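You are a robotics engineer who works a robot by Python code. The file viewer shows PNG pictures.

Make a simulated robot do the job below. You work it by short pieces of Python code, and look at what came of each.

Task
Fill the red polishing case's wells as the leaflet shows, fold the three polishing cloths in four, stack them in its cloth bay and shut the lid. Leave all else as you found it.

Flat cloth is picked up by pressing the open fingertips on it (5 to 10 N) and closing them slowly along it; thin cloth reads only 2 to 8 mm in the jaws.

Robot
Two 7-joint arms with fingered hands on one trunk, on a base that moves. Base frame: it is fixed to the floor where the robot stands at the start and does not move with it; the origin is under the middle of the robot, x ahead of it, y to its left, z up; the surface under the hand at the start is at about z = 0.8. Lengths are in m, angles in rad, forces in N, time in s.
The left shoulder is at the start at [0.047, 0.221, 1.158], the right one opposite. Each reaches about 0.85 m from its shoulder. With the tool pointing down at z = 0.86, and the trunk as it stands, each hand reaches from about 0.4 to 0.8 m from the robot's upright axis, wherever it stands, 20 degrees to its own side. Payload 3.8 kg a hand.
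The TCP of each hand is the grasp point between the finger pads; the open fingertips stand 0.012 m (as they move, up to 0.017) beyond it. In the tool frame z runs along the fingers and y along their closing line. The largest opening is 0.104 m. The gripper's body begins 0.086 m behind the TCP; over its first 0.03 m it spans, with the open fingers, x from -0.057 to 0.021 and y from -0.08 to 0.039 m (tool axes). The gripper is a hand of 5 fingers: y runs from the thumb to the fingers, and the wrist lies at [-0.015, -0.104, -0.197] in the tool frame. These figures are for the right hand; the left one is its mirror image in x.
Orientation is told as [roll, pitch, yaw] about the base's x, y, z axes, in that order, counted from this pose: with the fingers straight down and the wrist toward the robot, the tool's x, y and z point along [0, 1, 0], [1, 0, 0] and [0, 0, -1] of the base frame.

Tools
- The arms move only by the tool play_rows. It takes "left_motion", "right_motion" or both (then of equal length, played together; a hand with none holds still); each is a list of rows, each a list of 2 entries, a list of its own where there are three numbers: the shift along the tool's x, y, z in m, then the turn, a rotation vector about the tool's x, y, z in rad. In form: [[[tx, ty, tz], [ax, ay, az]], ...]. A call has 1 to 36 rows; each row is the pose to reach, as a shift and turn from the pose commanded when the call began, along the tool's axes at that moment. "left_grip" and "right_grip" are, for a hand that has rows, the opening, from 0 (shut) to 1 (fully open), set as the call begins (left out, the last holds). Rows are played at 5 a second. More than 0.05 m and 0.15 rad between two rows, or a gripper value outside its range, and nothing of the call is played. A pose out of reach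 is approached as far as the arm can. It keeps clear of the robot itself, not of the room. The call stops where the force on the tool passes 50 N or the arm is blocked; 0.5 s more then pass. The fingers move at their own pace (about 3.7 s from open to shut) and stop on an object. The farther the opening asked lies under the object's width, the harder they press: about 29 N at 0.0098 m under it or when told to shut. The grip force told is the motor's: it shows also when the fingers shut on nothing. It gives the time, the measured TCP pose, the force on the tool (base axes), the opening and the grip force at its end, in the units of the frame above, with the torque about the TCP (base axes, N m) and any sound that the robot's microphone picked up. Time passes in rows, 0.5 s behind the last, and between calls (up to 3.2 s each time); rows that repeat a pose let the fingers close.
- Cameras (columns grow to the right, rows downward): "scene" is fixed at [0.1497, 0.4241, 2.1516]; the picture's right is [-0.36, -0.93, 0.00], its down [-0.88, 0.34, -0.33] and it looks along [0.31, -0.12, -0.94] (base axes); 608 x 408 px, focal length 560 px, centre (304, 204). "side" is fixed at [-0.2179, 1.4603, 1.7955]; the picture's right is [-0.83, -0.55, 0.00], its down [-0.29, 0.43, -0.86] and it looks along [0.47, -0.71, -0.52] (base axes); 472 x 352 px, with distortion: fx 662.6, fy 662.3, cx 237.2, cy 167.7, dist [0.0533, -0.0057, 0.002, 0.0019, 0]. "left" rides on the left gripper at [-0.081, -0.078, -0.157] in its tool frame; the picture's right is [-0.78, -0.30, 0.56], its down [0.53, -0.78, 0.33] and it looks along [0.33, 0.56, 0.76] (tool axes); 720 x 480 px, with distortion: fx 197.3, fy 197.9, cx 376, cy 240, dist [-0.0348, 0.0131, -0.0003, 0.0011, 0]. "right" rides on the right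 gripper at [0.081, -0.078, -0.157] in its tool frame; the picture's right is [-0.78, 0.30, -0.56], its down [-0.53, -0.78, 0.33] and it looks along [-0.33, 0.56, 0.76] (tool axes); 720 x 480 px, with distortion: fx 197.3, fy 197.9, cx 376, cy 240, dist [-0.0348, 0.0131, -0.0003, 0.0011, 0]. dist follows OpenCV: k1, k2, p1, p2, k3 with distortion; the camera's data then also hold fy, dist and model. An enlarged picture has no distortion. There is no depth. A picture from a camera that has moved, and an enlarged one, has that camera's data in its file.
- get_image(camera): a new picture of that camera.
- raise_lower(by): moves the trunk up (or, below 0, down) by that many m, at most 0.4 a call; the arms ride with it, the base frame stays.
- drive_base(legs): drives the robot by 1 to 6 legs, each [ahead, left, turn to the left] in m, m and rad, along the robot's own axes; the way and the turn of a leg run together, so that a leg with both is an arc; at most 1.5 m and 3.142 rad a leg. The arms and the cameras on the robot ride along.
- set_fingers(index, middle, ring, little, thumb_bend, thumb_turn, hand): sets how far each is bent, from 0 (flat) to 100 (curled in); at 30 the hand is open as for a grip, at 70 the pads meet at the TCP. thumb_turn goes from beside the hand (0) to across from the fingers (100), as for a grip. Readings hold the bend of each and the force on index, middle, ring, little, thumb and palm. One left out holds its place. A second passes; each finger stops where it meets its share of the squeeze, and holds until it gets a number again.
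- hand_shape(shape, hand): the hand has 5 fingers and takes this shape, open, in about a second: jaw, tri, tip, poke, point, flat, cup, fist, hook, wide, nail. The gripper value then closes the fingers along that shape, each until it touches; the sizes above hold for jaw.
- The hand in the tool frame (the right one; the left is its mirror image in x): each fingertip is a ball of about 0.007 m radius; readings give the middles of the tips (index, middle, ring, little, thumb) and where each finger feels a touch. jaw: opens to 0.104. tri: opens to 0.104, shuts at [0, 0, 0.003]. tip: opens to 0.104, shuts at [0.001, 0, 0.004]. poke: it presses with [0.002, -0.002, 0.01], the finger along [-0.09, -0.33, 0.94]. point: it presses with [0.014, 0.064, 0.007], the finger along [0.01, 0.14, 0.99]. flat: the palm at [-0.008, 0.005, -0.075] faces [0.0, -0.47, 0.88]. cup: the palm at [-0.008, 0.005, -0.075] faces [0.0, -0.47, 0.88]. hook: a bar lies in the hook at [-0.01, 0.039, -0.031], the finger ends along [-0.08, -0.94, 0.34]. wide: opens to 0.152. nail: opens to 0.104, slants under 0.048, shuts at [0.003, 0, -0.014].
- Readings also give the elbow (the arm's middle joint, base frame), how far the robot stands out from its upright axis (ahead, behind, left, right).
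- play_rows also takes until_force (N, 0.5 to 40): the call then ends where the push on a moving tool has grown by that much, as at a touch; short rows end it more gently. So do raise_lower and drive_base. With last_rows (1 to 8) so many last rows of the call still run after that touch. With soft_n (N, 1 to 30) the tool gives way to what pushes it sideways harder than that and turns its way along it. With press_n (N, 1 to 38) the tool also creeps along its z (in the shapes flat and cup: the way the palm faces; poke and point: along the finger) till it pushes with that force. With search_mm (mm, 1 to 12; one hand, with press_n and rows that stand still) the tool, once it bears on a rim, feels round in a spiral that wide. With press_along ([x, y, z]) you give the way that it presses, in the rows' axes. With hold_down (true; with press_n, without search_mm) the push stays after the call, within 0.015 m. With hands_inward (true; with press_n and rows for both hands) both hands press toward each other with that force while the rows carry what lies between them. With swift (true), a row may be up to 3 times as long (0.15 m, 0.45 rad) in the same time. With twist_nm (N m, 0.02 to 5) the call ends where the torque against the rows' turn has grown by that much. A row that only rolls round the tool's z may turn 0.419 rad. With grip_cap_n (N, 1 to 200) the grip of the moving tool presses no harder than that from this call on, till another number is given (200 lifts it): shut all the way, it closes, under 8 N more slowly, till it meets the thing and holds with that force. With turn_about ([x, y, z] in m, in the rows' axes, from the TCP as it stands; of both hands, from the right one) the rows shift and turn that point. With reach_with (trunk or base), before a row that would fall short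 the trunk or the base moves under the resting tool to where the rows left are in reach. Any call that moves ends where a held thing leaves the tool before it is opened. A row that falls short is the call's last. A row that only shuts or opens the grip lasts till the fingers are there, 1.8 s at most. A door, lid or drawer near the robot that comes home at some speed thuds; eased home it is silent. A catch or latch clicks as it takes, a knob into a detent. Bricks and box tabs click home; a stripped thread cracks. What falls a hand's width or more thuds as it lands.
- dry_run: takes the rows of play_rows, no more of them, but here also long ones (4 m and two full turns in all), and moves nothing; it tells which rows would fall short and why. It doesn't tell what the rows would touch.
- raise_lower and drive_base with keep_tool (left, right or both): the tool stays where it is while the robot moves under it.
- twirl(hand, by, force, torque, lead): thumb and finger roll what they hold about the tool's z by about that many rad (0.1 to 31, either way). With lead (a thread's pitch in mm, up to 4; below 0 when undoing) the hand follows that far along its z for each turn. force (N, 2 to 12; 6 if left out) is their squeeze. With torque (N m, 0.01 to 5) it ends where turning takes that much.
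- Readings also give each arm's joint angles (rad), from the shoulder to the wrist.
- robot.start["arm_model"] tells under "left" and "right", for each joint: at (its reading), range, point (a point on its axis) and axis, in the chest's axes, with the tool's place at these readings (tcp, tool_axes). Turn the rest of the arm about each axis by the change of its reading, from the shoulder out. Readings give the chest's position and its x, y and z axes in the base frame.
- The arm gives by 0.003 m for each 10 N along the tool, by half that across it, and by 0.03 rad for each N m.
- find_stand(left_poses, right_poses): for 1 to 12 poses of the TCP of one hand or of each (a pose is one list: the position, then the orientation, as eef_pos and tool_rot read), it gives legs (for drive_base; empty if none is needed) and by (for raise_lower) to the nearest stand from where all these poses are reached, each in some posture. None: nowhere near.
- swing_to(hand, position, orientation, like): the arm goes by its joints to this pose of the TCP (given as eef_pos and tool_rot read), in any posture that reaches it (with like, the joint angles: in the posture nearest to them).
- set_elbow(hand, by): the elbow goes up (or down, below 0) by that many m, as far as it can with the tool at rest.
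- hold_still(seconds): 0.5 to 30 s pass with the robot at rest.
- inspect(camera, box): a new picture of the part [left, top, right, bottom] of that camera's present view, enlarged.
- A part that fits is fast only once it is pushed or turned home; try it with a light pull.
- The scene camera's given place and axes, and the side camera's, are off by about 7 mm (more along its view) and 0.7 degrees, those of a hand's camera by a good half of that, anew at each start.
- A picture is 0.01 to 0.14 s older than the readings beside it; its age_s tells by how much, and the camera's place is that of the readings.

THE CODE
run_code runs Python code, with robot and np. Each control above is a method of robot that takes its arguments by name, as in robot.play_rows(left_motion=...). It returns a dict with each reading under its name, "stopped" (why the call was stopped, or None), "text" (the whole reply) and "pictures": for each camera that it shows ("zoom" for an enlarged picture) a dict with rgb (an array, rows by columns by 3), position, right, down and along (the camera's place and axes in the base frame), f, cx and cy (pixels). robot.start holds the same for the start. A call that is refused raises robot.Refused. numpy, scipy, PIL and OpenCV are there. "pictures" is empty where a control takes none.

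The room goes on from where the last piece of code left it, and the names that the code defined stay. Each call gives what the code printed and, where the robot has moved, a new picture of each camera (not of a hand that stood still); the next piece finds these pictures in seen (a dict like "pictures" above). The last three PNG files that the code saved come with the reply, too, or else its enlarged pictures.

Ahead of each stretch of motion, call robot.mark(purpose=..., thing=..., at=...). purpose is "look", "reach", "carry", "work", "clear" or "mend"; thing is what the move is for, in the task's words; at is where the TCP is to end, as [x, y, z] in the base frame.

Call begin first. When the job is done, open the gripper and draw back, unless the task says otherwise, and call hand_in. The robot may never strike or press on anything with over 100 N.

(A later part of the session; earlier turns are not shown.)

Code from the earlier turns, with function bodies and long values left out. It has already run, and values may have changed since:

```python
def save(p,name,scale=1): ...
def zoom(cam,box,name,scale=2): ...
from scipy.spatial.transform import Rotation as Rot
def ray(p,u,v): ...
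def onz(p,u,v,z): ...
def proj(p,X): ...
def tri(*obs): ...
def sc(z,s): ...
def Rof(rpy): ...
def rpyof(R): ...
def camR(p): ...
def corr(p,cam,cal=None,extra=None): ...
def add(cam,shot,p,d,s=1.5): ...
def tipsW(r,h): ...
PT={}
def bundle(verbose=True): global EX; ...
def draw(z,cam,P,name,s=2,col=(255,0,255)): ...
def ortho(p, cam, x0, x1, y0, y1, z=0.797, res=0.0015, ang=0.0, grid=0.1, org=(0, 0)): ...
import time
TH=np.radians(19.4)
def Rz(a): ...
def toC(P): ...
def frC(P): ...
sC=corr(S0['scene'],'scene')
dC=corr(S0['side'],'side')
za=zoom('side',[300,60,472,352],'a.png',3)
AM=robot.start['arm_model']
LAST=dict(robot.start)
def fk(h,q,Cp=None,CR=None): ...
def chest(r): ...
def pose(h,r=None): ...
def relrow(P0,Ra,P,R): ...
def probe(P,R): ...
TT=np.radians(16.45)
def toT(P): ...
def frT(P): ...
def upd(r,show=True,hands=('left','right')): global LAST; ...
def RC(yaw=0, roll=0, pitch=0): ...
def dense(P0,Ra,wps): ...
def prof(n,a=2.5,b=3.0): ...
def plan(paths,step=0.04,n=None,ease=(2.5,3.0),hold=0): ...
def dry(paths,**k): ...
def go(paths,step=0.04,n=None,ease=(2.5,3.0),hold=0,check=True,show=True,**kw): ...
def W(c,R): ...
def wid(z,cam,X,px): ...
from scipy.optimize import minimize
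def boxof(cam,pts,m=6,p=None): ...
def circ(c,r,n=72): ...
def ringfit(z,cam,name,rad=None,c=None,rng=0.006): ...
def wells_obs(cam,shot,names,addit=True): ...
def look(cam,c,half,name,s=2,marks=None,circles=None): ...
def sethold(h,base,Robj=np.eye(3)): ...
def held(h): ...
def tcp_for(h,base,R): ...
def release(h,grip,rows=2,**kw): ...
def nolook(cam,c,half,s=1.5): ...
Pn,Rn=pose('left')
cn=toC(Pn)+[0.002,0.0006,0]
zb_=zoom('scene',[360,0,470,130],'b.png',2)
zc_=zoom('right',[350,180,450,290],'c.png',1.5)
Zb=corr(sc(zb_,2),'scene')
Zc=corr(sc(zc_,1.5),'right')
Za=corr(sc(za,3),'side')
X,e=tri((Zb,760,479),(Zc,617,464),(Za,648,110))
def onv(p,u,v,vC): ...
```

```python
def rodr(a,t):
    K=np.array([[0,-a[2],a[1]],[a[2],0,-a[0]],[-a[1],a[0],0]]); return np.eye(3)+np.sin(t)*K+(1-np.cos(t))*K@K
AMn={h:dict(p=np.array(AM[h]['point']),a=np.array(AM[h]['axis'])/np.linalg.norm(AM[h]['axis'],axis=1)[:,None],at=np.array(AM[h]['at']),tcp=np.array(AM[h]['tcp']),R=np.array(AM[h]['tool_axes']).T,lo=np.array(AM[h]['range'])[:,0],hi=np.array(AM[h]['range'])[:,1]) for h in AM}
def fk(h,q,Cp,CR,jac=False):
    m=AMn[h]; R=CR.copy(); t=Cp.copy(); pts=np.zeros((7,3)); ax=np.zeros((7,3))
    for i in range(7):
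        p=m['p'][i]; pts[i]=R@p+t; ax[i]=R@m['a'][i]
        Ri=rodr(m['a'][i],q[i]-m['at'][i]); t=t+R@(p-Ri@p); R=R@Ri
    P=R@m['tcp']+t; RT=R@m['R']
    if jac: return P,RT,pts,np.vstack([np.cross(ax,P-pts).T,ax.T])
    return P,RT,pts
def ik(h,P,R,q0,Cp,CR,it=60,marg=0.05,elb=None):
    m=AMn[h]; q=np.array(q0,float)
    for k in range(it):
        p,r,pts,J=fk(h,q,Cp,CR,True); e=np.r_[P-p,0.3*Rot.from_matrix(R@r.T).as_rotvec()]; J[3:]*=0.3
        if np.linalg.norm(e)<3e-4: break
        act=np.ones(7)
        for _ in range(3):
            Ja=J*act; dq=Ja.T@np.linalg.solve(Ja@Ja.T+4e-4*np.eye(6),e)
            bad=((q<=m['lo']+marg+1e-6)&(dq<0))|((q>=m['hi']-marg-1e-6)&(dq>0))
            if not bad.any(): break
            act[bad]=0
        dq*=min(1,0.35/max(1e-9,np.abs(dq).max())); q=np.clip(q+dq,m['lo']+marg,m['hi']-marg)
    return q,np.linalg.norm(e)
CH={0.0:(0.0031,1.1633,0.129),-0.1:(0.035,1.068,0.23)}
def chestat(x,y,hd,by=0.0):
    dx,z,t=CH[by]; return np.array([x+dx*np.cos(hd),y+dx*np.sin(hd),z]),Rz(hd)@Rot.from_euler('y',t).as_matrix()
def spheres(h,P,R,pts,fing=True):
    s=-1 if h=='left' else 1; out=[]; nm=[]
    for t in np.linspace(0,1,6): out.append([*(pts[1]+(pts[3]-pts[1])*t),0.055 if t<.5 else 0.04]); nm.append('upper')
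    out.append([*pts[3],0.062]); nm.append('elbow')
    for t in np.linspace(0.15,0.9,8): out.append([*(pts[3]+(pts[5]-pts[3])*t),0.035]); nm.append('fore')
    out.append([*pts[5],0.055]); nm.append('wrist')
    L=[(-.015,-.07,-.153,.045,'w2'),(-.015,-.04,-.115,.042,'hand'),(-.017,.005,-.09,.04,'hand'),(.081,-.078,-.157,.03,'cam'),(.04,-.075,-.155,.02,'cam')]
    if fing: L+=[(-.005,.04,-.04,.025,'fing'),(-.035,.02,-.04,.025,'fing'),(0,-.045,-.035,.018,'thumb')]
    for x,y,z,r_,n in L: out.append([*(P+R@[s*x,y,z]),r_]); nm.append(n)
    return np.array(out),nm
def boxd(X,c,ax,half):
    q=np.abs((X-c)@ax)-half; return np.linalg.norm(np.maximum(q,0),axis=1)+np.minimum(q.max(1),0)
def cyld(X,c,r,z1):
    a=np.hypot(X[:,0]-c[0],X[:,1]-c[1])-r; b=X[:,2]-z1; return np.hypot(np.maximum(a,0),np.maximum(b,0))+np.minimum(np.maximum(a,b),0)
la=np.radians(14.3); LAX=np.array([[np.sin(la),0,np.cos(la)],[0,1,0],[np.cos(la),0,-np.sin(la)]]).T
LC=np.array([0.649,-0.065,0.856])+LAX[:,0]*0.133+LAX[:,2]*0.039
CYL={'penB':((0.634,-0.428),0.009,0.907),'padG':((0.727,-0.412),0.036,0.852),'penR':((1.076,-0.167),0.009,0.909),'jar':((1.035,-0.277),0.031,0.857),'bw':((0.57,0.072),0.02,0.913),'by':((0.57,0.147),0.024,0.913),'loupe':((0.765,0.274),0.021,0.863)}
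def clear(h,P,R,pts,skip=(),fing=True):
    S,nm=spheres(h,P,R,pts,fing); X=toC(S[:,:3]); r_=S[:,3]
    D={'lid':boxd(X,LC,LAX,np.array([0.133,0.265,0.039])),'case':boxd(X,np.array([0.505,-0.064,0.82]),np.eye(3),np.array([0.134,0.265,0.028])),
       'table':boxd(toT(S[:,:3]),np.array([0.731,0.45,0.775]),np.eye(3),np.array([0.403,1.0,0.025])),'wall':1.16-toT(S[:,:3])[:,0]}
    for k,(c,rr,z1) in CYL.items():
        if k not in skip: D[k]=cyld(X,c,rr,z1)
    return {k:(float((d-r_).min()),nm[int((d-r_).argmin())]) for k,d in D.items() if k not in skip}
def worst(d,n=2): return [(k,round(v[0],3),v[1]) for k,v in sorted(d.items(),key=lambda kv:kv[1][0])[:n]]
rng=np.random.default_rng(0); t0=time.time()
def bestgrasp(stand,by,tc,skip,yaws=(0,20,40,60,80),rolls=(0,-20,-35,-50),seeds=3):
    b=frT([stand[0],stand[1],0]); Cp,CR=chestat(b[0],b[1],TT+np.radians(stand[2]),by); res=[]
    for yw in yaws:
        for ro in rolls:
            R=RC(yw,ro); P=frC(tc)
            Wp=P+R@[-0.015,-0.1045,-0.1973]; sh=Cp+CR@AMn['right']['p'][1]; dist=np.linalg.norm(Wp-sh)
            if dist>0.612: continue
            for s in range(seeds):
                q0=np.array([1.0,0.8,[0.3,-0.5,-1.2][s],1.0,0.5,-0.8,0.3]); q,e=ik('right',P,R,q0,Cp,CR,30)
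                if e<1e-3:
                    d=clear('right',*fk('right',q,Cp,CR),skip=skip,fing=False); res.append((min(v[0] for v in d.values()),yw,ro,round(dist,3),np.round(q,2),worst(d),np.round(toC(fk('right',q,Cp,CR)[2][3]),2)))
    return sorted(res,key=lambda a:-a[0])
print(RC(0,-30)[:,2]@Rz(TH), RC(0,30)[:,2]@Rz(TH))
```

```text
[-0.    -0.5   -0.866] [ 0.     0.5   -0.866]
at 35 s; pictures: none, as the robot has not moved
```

```python
t0=time.time()
for stand,by in (((0.175,-0.21,44),-0.1),((0.175,-0.21,30),-0.1),((0.175,-0.21,60),-0.1),((0.145,-0.23,60),0.0),((0.145,-0.23,60),-0.1)):
    print(stand,by)
    for nm,tc,skip in (('jar',(1.035,-0.277,0.845),('jar',)),('pen',(1.076,-0.167,0.895),('jar','penR'))):
        res=bestgrasp(stand,by,tc,skip,yaws=(-30,-15,0,15,30),rolls=(15,30,45,60),seeds=3)
        for r_ in res[:3]: print('  ',nm,r_[1:])
    print(time.time()-t0)
```

```text
(0.175, -0.21, 44) -0.1
   jar (-15, 45, np.float64(0.54), array([ 0.84,  1.42, -0.72,  1.23,  1.52, -0.46,  0.99]), [('table', 0.057, 'hand'), ('lid', 0.075, 'fore')], array([ 0.59, -0.52,  1.02]))
   jar (0, 30, np.float64(0.57), array([ 1.09,  1.27, -0.73,  1.02,  1.54, -0.81,  0.47]), [('penB', 0.05, 'elbow'), ('wall', 0.064, 'hand')], array([ 0.61, -0.48,  1.01]))
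   jar (0, 45, np.float64(0.579), array([ 0.95,  1.29, -0.67,  0.95,  1.98, -0.7 ,  0.24]), [('penB', 0.048, 'elbow'), ('table', 0.057, 'hand')], array([ 0.61, -0.49,  1.  ]))
   pen (-15, 60, np.float64(0.57), array([ 1.09,  1.1 , -0.67,  1.02,  1.4 , -0.46,  1.  ]), [('penB', 0.01, 'elbow'), ('lid', 0.017, 'fore')], array([ 0.63, -0.44,  0.98]))
   pen (0, 60, np.float64(0.612), array([ 1.3 ,  0.92, -0.6 ,  0.57,  1.87, -0.77,  0.18]), [('lid', 0.007, 'elbow'), ('penB', 0.026, 'elbow')], array([ 0.65, -0.39,  0.99]))
   pen (0, 45, np.float64(0.608), array([ 1.39,  0.92, -0.68,  0.63,  1.51, -0.84,  0.37]), [('lid', -0.006, 'fore'), ('wall', 0.028, 'hand')], array([ 0.65, -0.38,  1.  ]))
0.338886022567749
(0.175, -0.21, 30) -0.1
   jar (-15, 45, np.float64(0.572), array([ 1.18,  0.9 , -0.7 ,  1.01,  1.2 , -0.68,  0.87]), [('penB', 0.033, 'elbow'), ('table', 0.057, 'hand')], array([ 0.58, -0.5 ,  0.96]))
   jar (-15, 60, np.float64(0.574), array([ 1.05,  0.92, -0.64,  0.99,  1.58, -0.47,  0.66]), [('penB', 0.028, 'fore'), ('table', 0.035, 'hand')], array([ 0.57, -0.51,  0.95]))
   jar (0, 30, np.float64(0.602), array([ 1.4 ,  0.76, -0.77,  0.7 ,  1.28, -0.91,  0.36]), [('penB', 0.027, 'elbow'), ('lid', 0.054, 'fore')], array([ 0.61, -0.45,  0.99]))
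   pen (-15, 60, np.float64(0.608), array([ 1.39,  0.58, -0.67,  0.63,  1.31, -0.54,  0.72]), [('lid', -0.006, 'fore'), ('penB', 0.013, 'elbow')], array([ 0.61, -0.4 ,  0.98]))
   pen (-15, 60, np.float64(0.608), array([ 1.31,  0.44, -0.19,  0.63,  0.94, -0.67,  0.62]), [('lid', -0.02, 'fore'), ('penB', 0.011, 'elbow')], array([ 0.61, -0.37,  0.96]))
   pen (-30, 60, np.float64(0.583), array([ 1.26,  0.6 , -0.64,  0.91,  0.54, -0.59,  1.57]), [('lid', -0.021, 'fore'), ('penB', -0.011, 'elbow')], array([ 0.6 , -0.41,  0.95]))
0.5109853744506836
(0.175, -0.21, 60) -0.1
   jar (0, 45, np.float64(0.568), array([ 1.42,  1.79, -1.63,  1.04,  2.81, -0.56, -0.17]), [('table', 0.057, 'hand'), ('wall', 0.063, 'hand')], array([ 0.62, -0.46,  1.07]))
   jar (0, 30, np.float64(0.555), array([ 1.05,  1.81, -1.25,  1.14,  2.32, -0.52,  0.2 ]), [('lid', 0.054, 'fore'), ('wall', 0.064, 'hand')], array([ 0.62, -0.46,  1.1 ]))
   jar (15, 30, np.float64(0.591), array([ 1.04,  1.67, -1.17,  0.83,  2.55, -0.82, -0.28]), [('wall', 0.049, 'hand'), ('lid', 0.056, 'elbow')], array([ 0.64, -0.43,  1.07]))
   pen (0, 60, np.float64(0.591), array([ 0.81,  1.52, -0.8 ,  0.83,  2.81, -0.59, -0.06]), [('lid', 0.018, 'fore'), ('wall', 0.027, 'hand')], array([ 0.65, -0.4 ,  1.04]))
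   pen (-15, 60, np.float64(0.546), array([ 1.22,  1.68, -1.32,  1.2 ,  2.37, -0.16,  0.58]), [('lid', 0.013, 'fore'), ('wall', 0.05, 'hand')], array([ 0.64, -0.44,  1.07]))
   pen (0, 45, np.float64(0.584), array([ 0.94,  1.53, -0.78,  0.9 ,  2.15, -0.64,  0.33]), [('lid', 0.007, 'fore'), ('wall', 0.028, 'hand')], array([ 0.65, -0.4 ,  1.05]))
0.9624795913696289
(0.145, -0.23, 60) 0.0
   jar (-15, 45, np.float64(0.588), array([ 0.28,  1.45, -0.64,  0.86,  2.6 , -0.24,  0.13]), [('lid', 0.053, 'fore'), ('table', 0.057, 'hand')], array([ 0.6 , -0.45,  1.11]))
   jar (-15, 45, np.float64(0.588), array([ 0.05,  1.15,  0.21,  0.87,  1.6 , -0.47,  0.52]), [('lid', 0.053, 'fore'), ('table', 0.057, 'hand')], array([ 0.58, -0.45,  1.04]))
   jar (0, 30, np.float64(0.611), array([ 0.75,  1.32, -0.81,  0.58,  2.13, -0.61,  0.02]), [('lid', 0.036, 'fore'), ('wall', 0.064, 'hand')], array([ 0.61, -0.41,  1.09]))
   pen (-30, 60, np.float64(0.585), array([ 0.54,  1.17, -0.41,  0.89,  0.59, -0.27,  1.96]), [('lid', -0.031, 'fore'), ('wall', 0.072, 'hand')], array([ 0.6 , -0.4 ,  1.05]))
   pen (-15, 45, np.float64(0.611), array([ 0.94,  1.14, -0.67,  0.59,  1.54, -0.48,  0.68]), [('lid', -0.038, 'fore'), ('wall', 0.048, 'hand')], array([ 0.62, -0.36,  1.08]))
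   pen (-30, 60, np.float64(0.585), array([ 0.49,  0.89,  0.19,  0.9 ,  0.6 , -0.42,  1.35]), [('lid', -0.042, 'fore'), ('penB', 0.052, 'elbow')], array([ 0.58, -0.37,  1.  ]))
1.196770429611206
(0.145, -0.23, 60) -0.1
   jar (0, 45, np.float64(0.593), array([ 1.25,  1.63, -1.43,  0.81,  2.81, -0.64, -0.17]), [('table', 0.057, 'hand'), ('wall', 0.063, 'hand')], array([ 0.61, -0.44,  1.06]))
   jar (-15, 45, np.float64(0.552), array([ 1.24,  1.77, -1.45,  1.15,  2.29, -0.29,  0.52]), [('table', 0.057, 'hand'), ('lid', 0.06, 'fore')], array([ 0.59, -0.47,  1.08]))
   jar (0, 30, np.float64(0.582), array([ 0.93,  1.65, -1.01,  0.92,  2.21, -0.62,  0.2 ]), [('lid', 0.05, 'fore'), ('wall', 0.064, 'hand')], array([ 0.61, -0.44,  1.07]))
   pen (-15, 60, np.float64(0.576), array([ 0.82,  1.51, -0.78,  0.98,  2.2 , -0.27,  0.62]), [('lid', 0.005, 'fore'), ('wall', 0.05, 'hand')], array([ 0.62, -0.42,  1.04]))
   pen (-15, 60, np.float64(0.576), array([ 0.43,  1.15,  0.27,  0.97,  1.37, -0.59,  0.78]), [('penB', -0.008, 'elbow'), ('lid', -0.006, 'fore')], array([ 0.61, -0.4 ,  0.95]))
   pen (-15, 45, np.float64(0.579), array([ 0.97,  1.44, -0.69,  0.95,  1.5 , -0.59,  0.98]), [('lid', -0.016, 'fore'), ('wall', 0.048, 'hand')], array([ 0.63, -0.41,  1.03]))
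1.542569637298584
at 35 s; pictures: none, as the robot has not moved
```

```python
LEG=toT([0.496,-0.387,0])[:2]; print(LEG)
def legclear(u,v,hd):
    d=(LEG-[u,v])@Rz(hd)[:2,:2]
    q=np.abs(d-[-0.042,0])-[0.278-0.1,0.265-0.1]; return np.linalg.norm(np.maximum(q,0))+min(q.max(),0)-0.1-0.03
print([legclear(0.178,-0.209,np.radians(a)) for a in (44,74,-46,-76)],legclear(0.084,-0.26,np.radians(-106)))
def optstand(tc,skip,by,umax,x0,rollmax=65,legm=0.03):
    m=AMn['right']
    def parts(x):
        b=frT([x[7],x[8],0]); Cp,CR=chestat(b[0],b[1],TT+x[9],by); return fk('right',x[:7],Cp,CR)
    def eq(x):
        P,R,pts=parts(x); return np.r_[toC(P)-tc,0.2*R[2,1]]
    def ine(x):
        P,R,pts=parts(x); S,nm=spheres('right',P,R,pts,False); X=toC(S[:,:3])
        d=clear('right',P,R,pts,skip,False)
        return np.r_[boxd(X,LC,LAX,np.array([0.133,0.265,0.039]))-S[:,3]-x[10],[v[0]-min(x[10],0.025) for v in d.values()],legclear(*x[7:10])-legm,-R[2,2]-np.cos(np.radians(rollmax)),x[3]-0.6]
    s=minimize(lambda x:-x[10],x0,method='SLSQP',bounds=list(zip(m['lo']+.12,m['hi']-.12))+[(0,umax),(-0.5,0.3),(0,1.6),(-1,1)],constraints=[dict(type='eq',fun=eq),dict(type='ineq',fun=ine)],options=dict(maxiter=150))
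    x=s.x; P,R,pts=parts(x); Rc=Rz(-TH)@R
    yaw=np.degrees(np.arctan2(Rc[1,1],Rc[0,1])); roll=np.degrees(np.arctan2(R[2,0],-R[2,2]))
    print(s.success,'clr %.3f'%x[10],'stand',x[7:9],round(np.degrees(x[9])),'yaw %.0f roll %.0f'%(yaw,roll),'q',np.round(x[:7],2),'elb',np.round(toC(pts[3]),2),'wr',np.round(toC(pts[5]),2))
    return x
for by,um in ((-0.1,0.178),(-0.1,0.2),(0.0,0.15)):
    print(by,um)
    for x0 in ([1.09,1.1,-0.67,1.02,1.4,-0.46,1.0,0.175,-0.21,0.8,0],[1.6,1.8,-1.8,1.0,1.4,-1.0,0.0,0.175,-0.1,1.2,0]):
        optstand(np.array([1.076,-0.167,0.895]),('jar','penR','penB'),by,um,np.array(x0))
```

```text
[ 0.3661 -0.5116]
[np.float64(0.05335369393333736), np.float64(-0.02895679582289573), np.float64(0.08235369393333733), np.float64(0.07313384359172756)] 0.04776992881586814
-0.1 0.178
True clr 0.038 stand [ 0.178  -0.2358] 48 yaw -5 roll 65 q [ 1.36  1.18 -1.2   0.84  2.48 -0.43  0.19] elb [ 0.65 -0.45  1.01] wr [ 0.96 -0.34  0.96]
True clr 0.023 stand [ 0.178  -0.1044] 72 yaw -25 roll 5 q [-0.15  2.25 -1.05  1.07  2.74 -0.52  0.7 ] elb [ 0.66 -0.14  1.21] wr [ 0.97 -0.15  1.09]
-0.1 0.2
True clr 0.050 stand [ 0.2    -0.2196] 44 yaw -0 roll 65 q [ 1.38  1.16 -1.21  0.86  2.55 -0.51  0.1 ] elb [ 0.66 -0.45  1.01] wr [ 0.97 -0.35  0.96]
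True clr 0.036 stand [ 0.2    -0.0923] 72 yaw -15 roll -3 q [-0.12  2.31 -1.09  1.18  2.74 -0.48  0.48] elb [ 0.67 -0.13  1.22] wr [ 0.97 -0.14  1.09]
0.0 0.15
True clr -0.010 stand [ 0.15   -0.2409] 59 yaw -20 roll 65 q [ 0.81  1.17 -0.84  0.69  2.7  -0.13  0.01] elb [ 0.62 -0.4   1.07] wr [ 0.91 -0.31  0.96]
True clr 0.025 stand [ 0.15   -0.1024] 79 yaw 21 roll -23 q [-0.32  1.91 -0.99  0.83  2.74 -0.32 -0.27] elb [ 0.66 -0.14  1.22] wr [ 0.96 -0.14  1.08]
at 35 s; pictures: none, as the robot has not moved
```

```python
def stand_of(r):
    x,y,hd=LAST['robot x, y, heading']; L=r.get('legs')
    if L is None: return None
    for a,l,t in L:
        x+=a*np.cos(hd)-l*np.sin(hd); y+=a*np.sin(hd)+l*np.cos(hd); hd+=t
    b=toT([x,y,0]); return (r['by'],round(float(b[0]),3),round(float(b[1]),3),round(np.degrees(hd-TT)))
t0=time.time(); S=set()
for v in (-0.7,-0.6,-0.5,-0.4,-0.3,-0.2,-0.1):
  for z in (0.9,1.05):
      for u in (0.9,0.96,1.0,1.03,1.06,1.09,1.11):
        if time.time()-t0>110: break
        s=stand_of(robot.find_stand(right_poses=[list(frT([u,v,z]))+[0,0,TT]]))
        if s: S.add(s)
        else: break
for s in sorted(S): print(s, round(legclear(s[1],s[2],np.radians(s[3])),3))
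```

```text
(-0.1, 0.044, -0.654, 53) 0.042
(-0.1, 0.171, -0.216, 23) 0.053
(-0.1, 0.171, -0.216, 53) 0.039
(-0.1, 0.171, -0.216, 83) -0.048
(-0.1, 0.179, -0.141, 23) 0.119
(-0.1, 0.188, -0.067, 23) 0.184
(-0.1, 0.197, 0.008, 8) 0.243
(-0.1, 0.214, 0.157, 8) 0.388
(0.0, 0.079, -0.356, 53) 0.028
(0.0, 0.122, 0.017, 53) 0.222
at 35 s; pictures: scene, side
```

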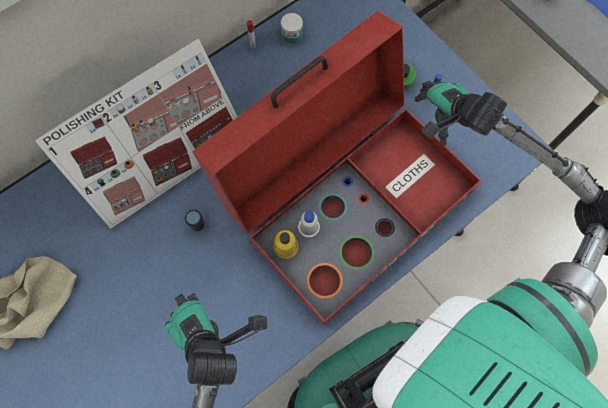

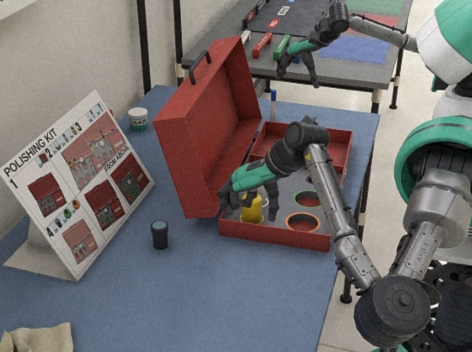

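```python
def status(h,skip=(),fing=True):
    P,R,pts=fk(h,LAST[h+'_joint angles'],*chest(LAST)); print(' clear',h,worst(clear(h,P,R,pts,skip,fing),4),'wrist',np.round(toC(pts[5]),3),'shoulder',np.round(toC(pts[1]),3))
robot.mark(purpose='reach',thing='glaze jar',at=[float(x) for x in PT['jar'][:2]]+[0.843])
r=go({'right':[W([0.56,-0.40,1.025],RC(-15,15)),W([0.68,-0.48,1.02],RC(-10,35))]},step=0.04,right_grip=0.85)
status('right')
r=upd(robot.raise_lower(by=-0.1,keep_tool='right'))
print(r['chest position'],r['chest axes'],r['robot x, y, heading'],r['stands out']); status('right'); status('left')
```

```text
NOT RUN: right hand would fall short: row 7, 8, 9, 10 (row 7: the arm is stretched; short by 0.017 m and 0.035 rad; no clear posture reaches the last pose from here; it does with the base 0.2 m ahead and 0.0 to the left; with reach_with the robot looks for a place from which the rows are in reach)
right fingertips at the last pose, as now bent (base frame): [[0.857, -0.21, 1.022], [0.86, -0.223, 1.011], [0.863, -0.239, 1.005], [0.865, -0.263, 1.012], [0.742, -0.235, 1.019]]
Traceback (most recent call last):
  File "code36", line 5, in <module>
    r=go({'right':[W([0.56,-0.40,1.025],RC(-15,15)),W([0.68,-0.48,1.02],RC(-10,35))]},step=0.04,right_grip=0.85)
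  File "code18", line 50, in go
    if 'every row is in reach' not in t: print('NOT RUN:',t); raise RuntimeError('out of reach')
                                                              ^^^^^^^^^^^^^^^^^^^^^^^^^^^^^^^^^^
RuntimeError: out of reach
at 35 s; pictures: scene, side
```

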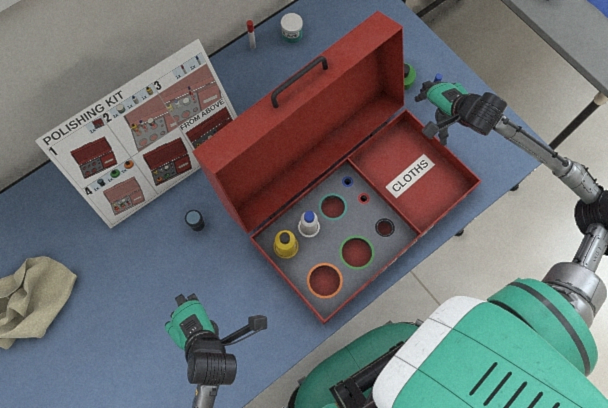

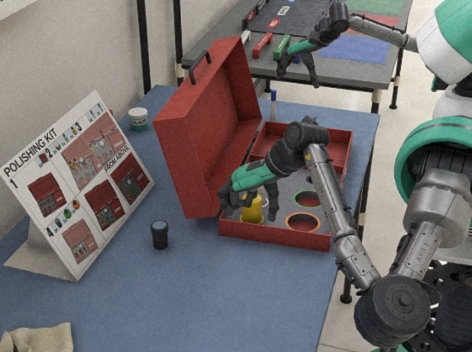

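```python
robot.mark(purpose='reach',thing='glaze jar',at=[float(x) for x in PT['jar'][:2]]+[0.843])
r=go({'right':[W([0.40,-0.41,1.06],RC(-45,18)),W([0.23,-0.476,1.10],RC(-66,35))]},step=0.045,right_grip=0.85)
status('right')
r=upd(robot.raise_lower(by=-0.1))
print(r['chest position'],r['chest axes'],r['robot x, y, heading'],r['stands out']); status('right'); status('left')
```

```text
t=37.6 stopped=None
 right C[ 0.2296 -0.4762  1.1003] rot[ 34.8  -0.2 -65.8] F[-0.1, 0.0, 0.3] w=0.0893 ff=0.0 elbC[-0.161 -0.202  1.219] q[ 1.47  2.54 -1.26  1.98  2.01 -0.81  0.6 ]
  * right joints allow a turn about the tool's z of: [2.793, -2.269]
 clear right [('table', 0.308, 'fing'), ('case', 0.334, 'thumb'), ('penB', 0.447, 'fing'), ('bw', 0.487, 'upper')] wrist [ 0.072 -0.431  1.253] shoulder [ 0.083 -0.052  1.16 ]
t=39.3 stopped=None
 left C[0.5228 0.3987 0.8956] rot[ 0.5  4.8 -5.1] F[0.1, 0.0, -0.2] w=0.0705 ff=0.0 elbC[0.263 0.636 0.924] q[ 0.22  1.11  0.4   2.51  1.11 -1.76  0.74]
 right C[ 0.2294 -0.4761  1.0013] rot[ 35.1  -0.1 -65.9] F[-0.2, 0.0, -0.1] w=0.0893 ff=0.0 elbC[-0.135 -0.201  1.045] q[ 1.88  2.56 -1.25  1.98  1.89 -1.06  0.6 ]
  * the left hand was carried 0.012 m aside: 
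[0.0586, 0.1966, 1.0556] [[0.9508, 0.1615, -0.2642], [-0.1675, 0.9859, 0.0], [0.2605, 0.0443, 0.9645]] [0.013, 0.1856, 0.171] [0.48, 0.35, 0.57, 0.7]
 clear right [('table', 0.216, 'fing'), ('case', 0.261, 'thumb'), ('penB', 0.408, 'fing'), ('bw', 0.412, 'upper')] wrist [ 0.072 -0.432  1.154] shoulder [ 0.121 -0.059  1.045]
 clear left [('table', 0.097, 'elbow'), ('case', 0.19, 'fing'), ('lid', 0.198, 'fing'), ('loupe', 0.2, 'fing')] wrist [0.436 0.42  1.101] shoulder [0.196 0.377 1.045]
at 39 s; pictures: scene, right, left, side
```

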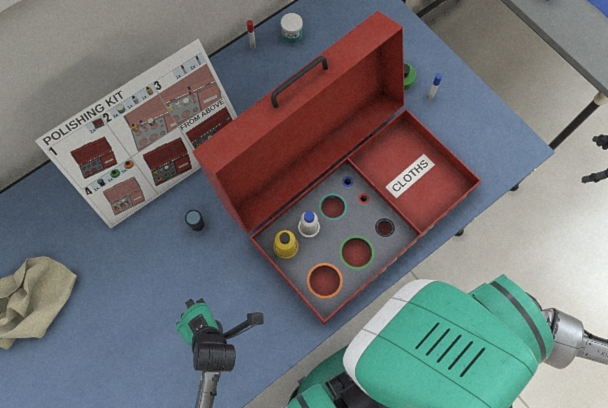

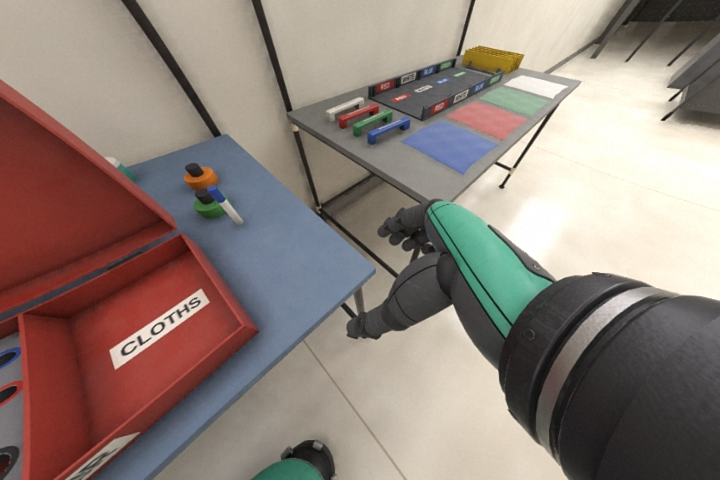

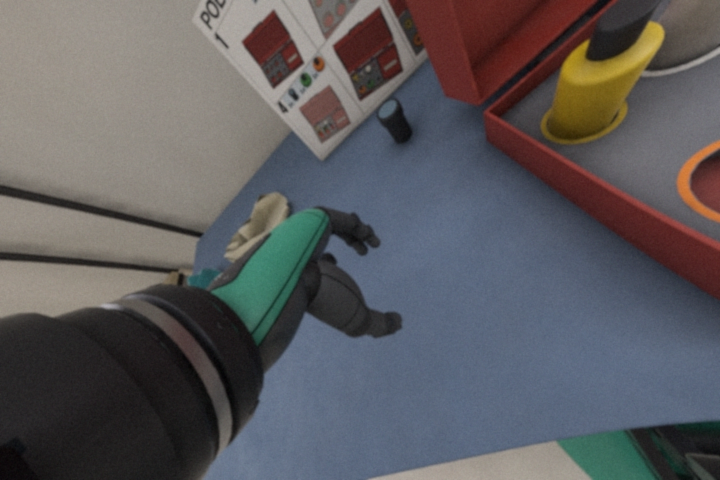

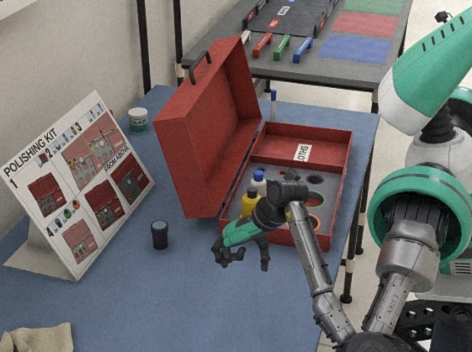

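```python
CH[-0.1]=(0.047,1.0556,0.2675)
zr_=zoom('right',[90,140,270,240],'a.png',1.5)
zl_=zoom('left',[150,180,320,310],'b.png',1.5)
zs_=zoom('scene',[380,45,470,115],'c.png',1.5)
def legto(x,y,hd):
    x0,y0,h0=LAST['robot x, y, heading']; th=hd-h0; d=Rz(-h0-th/2)[:2,:2]@np.array([x-x0,y-y0])/np.sinc(th/2/np.pi)
    return [float(d[0]),float(d[1]),float(th)]
def sweep(leg,skip=(),n=8):
    x0,y0,h0=LAST['robot x, y, heading']; Cp,CR=chest(LAST)
    for f in np.linspace(0,1,n+1)[1:]:
        th=leg[2]*f; d=Rz(h0+th/2)[:2,:2]@np.array(leg[:2])*f*np.sinc(th/2/np.pi)
        Cp2=Rz(th)@(Cp-[x0,y0,0])+[x0+d[0],y0+d[1],0]; CR2=Rz(th)@CR; b=toT([x0+d[0],y0+d[1],0])
        print('%.2f'%f,np.round(b[:2],3),'leg %.3f'%legclear(b[0],b[1],h0+th-TT),[ (h,np.round(toC(fk(h,LAST[h+'_joint angles'],Cp2,CR2)[0]),2),worst(clear(h,*fk(h,LAST[h+'_joint angles'],Cp2,CR2),skip),2)) for h in ('left','right')])
b=frT([0.183,-0.215,0]); leg=legto(b[0],b[1],TT+np.radians(50)); print(leg); sweep(leg)
```

```text
[-0.03558318938092745, -0.422364036257018, 0.988771287950232]
0.12 [0.058 0.122] leg 0.370 [('left', array([0.48, 0.4 , 0.9 ]), [('table', 0.108, 'fing'), ('case', 0.197, 'fing')]), ('right', array([ 0.3, -0.5,  1. ]), [('table', 0.192, 'fing'), ('case', 0.242, 'thumb')])]
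0.25 [0.057 0.069] leg 0.331 [('left', array([0.44, 0.4 , 0.9 ]), [('table', 0.108, 'fing'), ('case', 0.189, 'thumb')]), ('right', array([ 0.37, -0.52,  1.  ]), [('table', 0.189, 'fing'), ('case', 0.232, 'upper')])]
0.38 [0.063 0.016] leg 0.293 [('left', array([0.4 , 0.39, 0.9 ]), [('table', 0.108, 'fing'), ('case', 0.177, 'thumb')]), ('right', array([ 0.44, -0.53,  1.  ]), [('table', 0.19, 'fing'), ('case', 0.213, 'upper')])]
0.50 [ 0.075 -0.035] leg 0.255 [('left', array([0.36, 0.37, 0.9 ]), [('table', 0.108, 'fing'), ('case', 0.167, 'thumb')]), ('right', array([ 0.52, -0.53,  1.  ]), [('penB', 0.189, 'fing'), ('table', 0.19, 'fing')])]
0.62 [ 0.093 -0.085] leg 0.210 [('left', array([0.32, 0.36, 0.9 ]), [('table', 0.108, 'fing'), ('case', 0.162, 'thumb')]), ('right', array([ 0.59, -0.53,  1.  ]), [('penB', 0.155, 'thumb'), ('case', 0.171, 'upper')])]
0.75 [ 0.118 -0.132] leg 0.158 [('left', array([0.29, 0.33, 0.9 ]), [('table', 0.11, 'fing'), ('case', 0.162, 'thumb')]), ('right', array([ 0.66, -0.51,  1.  ]), [('penB', 0.127, 'thumb'), ('case', 0.155, 'upper')])]
0.88 [ 0.148 -0.175] leg 0.100 [('left', array([0.26, 0.31, 0.9 ]), [('table', 0.121, 'fing'), ('case', 0.159, 'fing')]), ('right', array([ 0.73, -0.48,  1.  ]), [('penB', 0.124, 'thumb'), ('lid', 0.143, 'thumb')])]
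1.00 [ 0.183 -0.215] leg 0.036 [('left', array([0.23, 0.28, 0.9 ]), [('table', 0.137, 'fing'), ('case', 0.159, 'fing')]), ('right', array([ 0.8 , -0.45,  1.  ]), [('lid', 0.114, 'thumb'), ('case', 0.142, 'upper')])]
at 39 s; pictures: a.png, b.png, c.png
```

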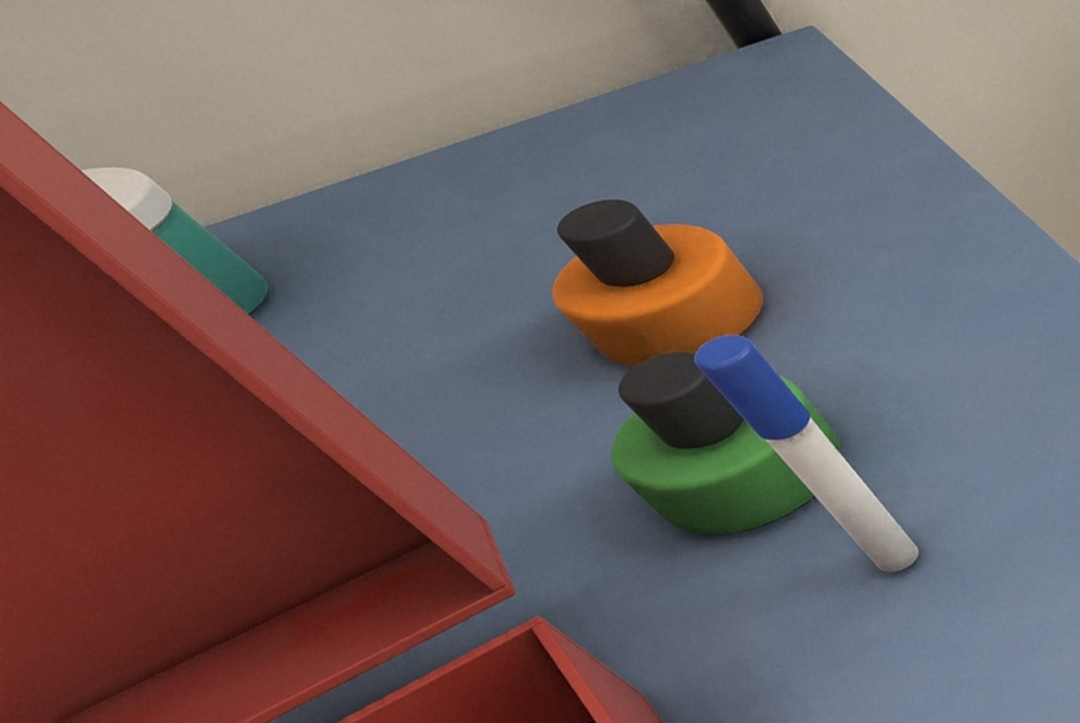

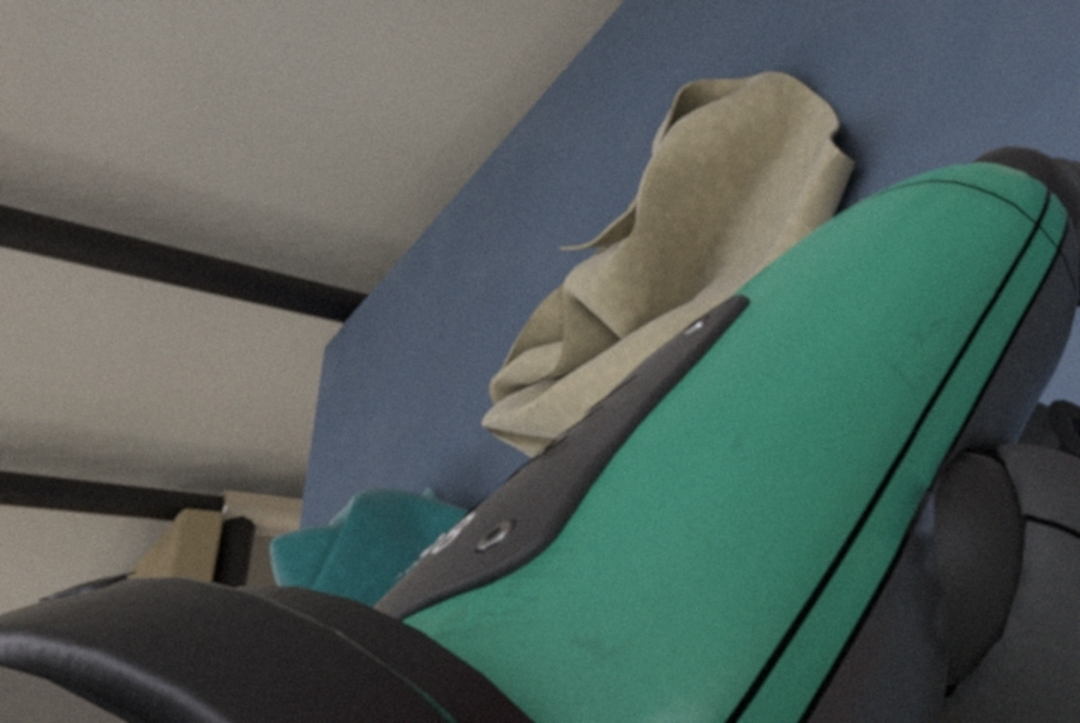

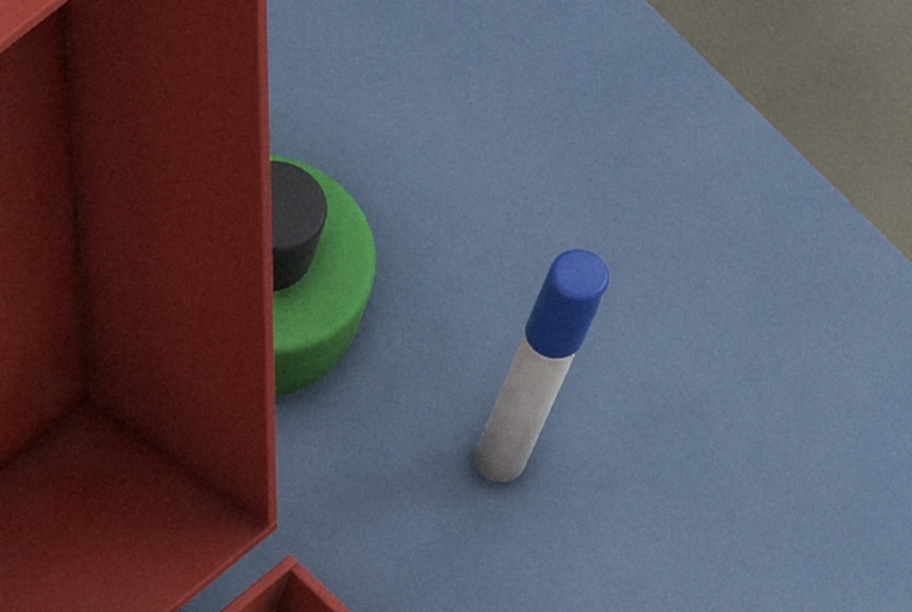

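```python
Zr_=sc(zr_,1.5); Zs_=sc(zs_,1.5)
add('right','r2',Zr_,{'penB':(724,352),'padG':(667,380),'padO':(598,221),'lidRB':(513,594),'cRB':(538,618)},2.5)
add('scene','s',Zs_,{'penB':(580,274),'padG':(281,205)},2.5)
add('side','d',sc(za,3),{'penB':(648,110)},2)
add('right','r1',sc(zc_,1.5),{'penB':(617,464)},3)
r=upd(robot.drive_base(legs=[leg]))
x,y,hd=r['robot x, y, heading']; print(toT([x,y,0]),np.degrees(hd-TT)); status('right'); status('left')
zr3=zoom('right',[150,0,450,300],'a.png',1.5)
```

```text
t=42.5 stopped=None
 left C[0.2401 0.2689 0.8938] rot[ 0.4  5.  50. ] F[-0.2, -0.2, 0.1] w=0.0705 ff=0.0 elbC[-0.103  0.191  0.924] q[ 0.22  1.11  0.4   2.51  1.1  -1.76  0.74]
 right C[ 0.7886 -0.4718  1.0008] rot[ 34.9  -0.1 -10.8] F[0.0, 0.3, 0.5] w=0.0893 ff=0.2 elbC[ 0.354 -0.614  1.045] q[ 1.88  2.56 -1.25  1.98  1.89 -1.06  0.6 ]
[ 0.1791 -0.2211  0.    ] 48.23693507026994
 clear right [('lid', 0.133, 'cam'), ('case', 0.143, 'upper'), ('penB', 0.148, 'thumb'), ('padG', 0.164, 'thumb')] wrist [ 0.662 -0.576  1.154] shoulder [ 0.384 -0.322  1.046]
 clear left [('table', 0.128, 'fing'), ('case', 0.145, 'fing'), ('by', 0.289, 'cam'), ('bw', 0.305, 'cam')] wrist [0.173 0.211 1.1  ] shoulder [ 0.07  -0.011  1.045]
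at 42 s; pictures: scene, right, left, side, a.png
```

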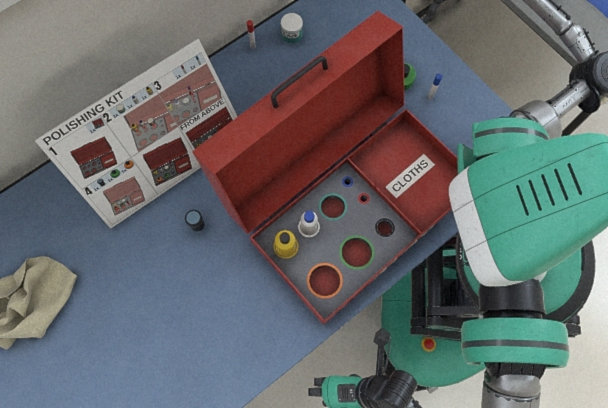

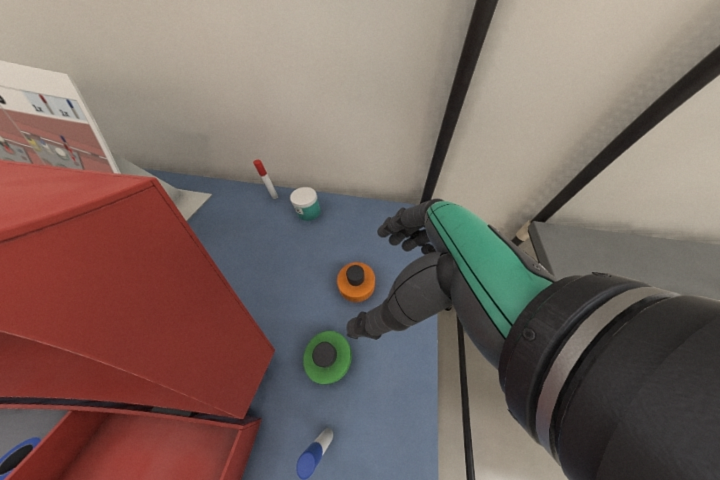

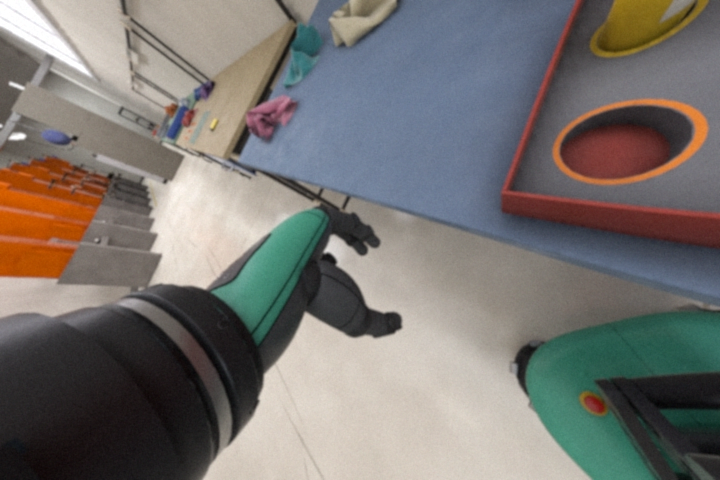

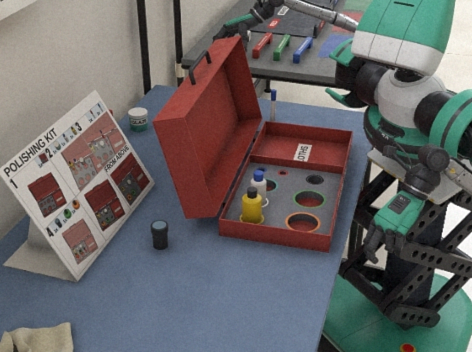

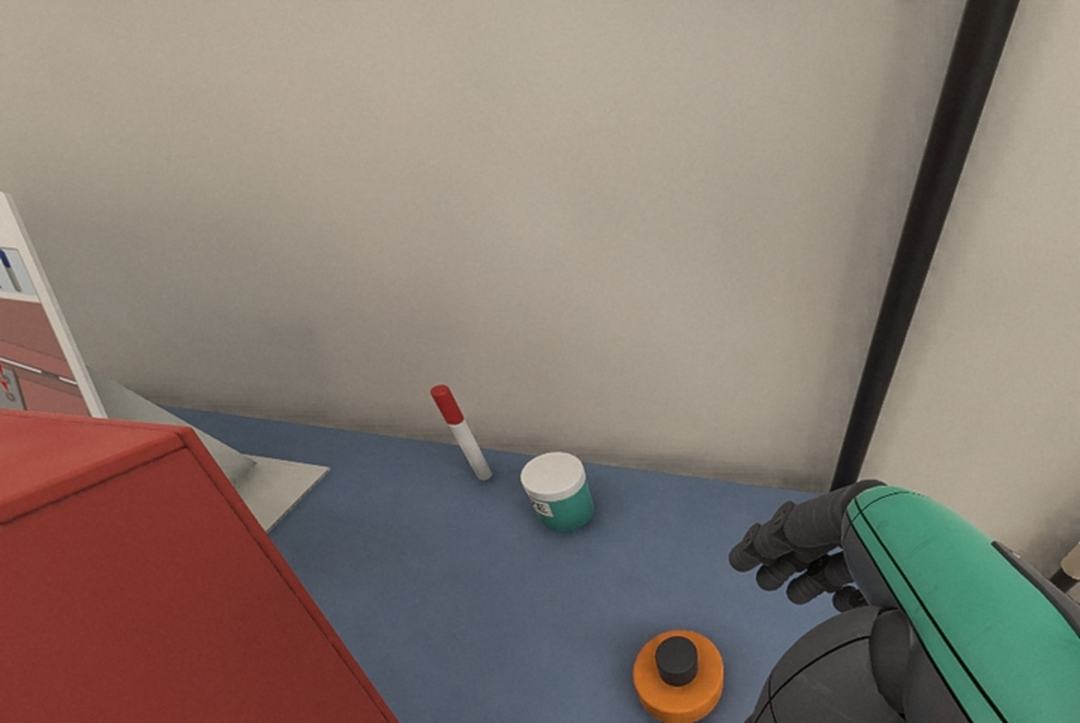

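```python
zr4=zoom('right',[235,145,345,235],'a.png',1.5)
zr5=zoom('right',[270,250,400,480],'b.png',2)
zl5=zoom('left',[220,0,420,170],'c.png',2)
pr=corr(robot.get_image(camera='right')['pictures']['right'],'right')
o1,d1=ray(pr,487,0); o2,d2=ray(pr,427,198); o3,d3=ray(dC,141,0); 
n=np.cross(d1,d2); print('post',toT(o3+d3*((o1-o3)@n)/(d3@n)))
```

```text
post [ 1.1469 -0.5192  1.1128]
at 42 s; pictures: a.png, b.png, c.png
```

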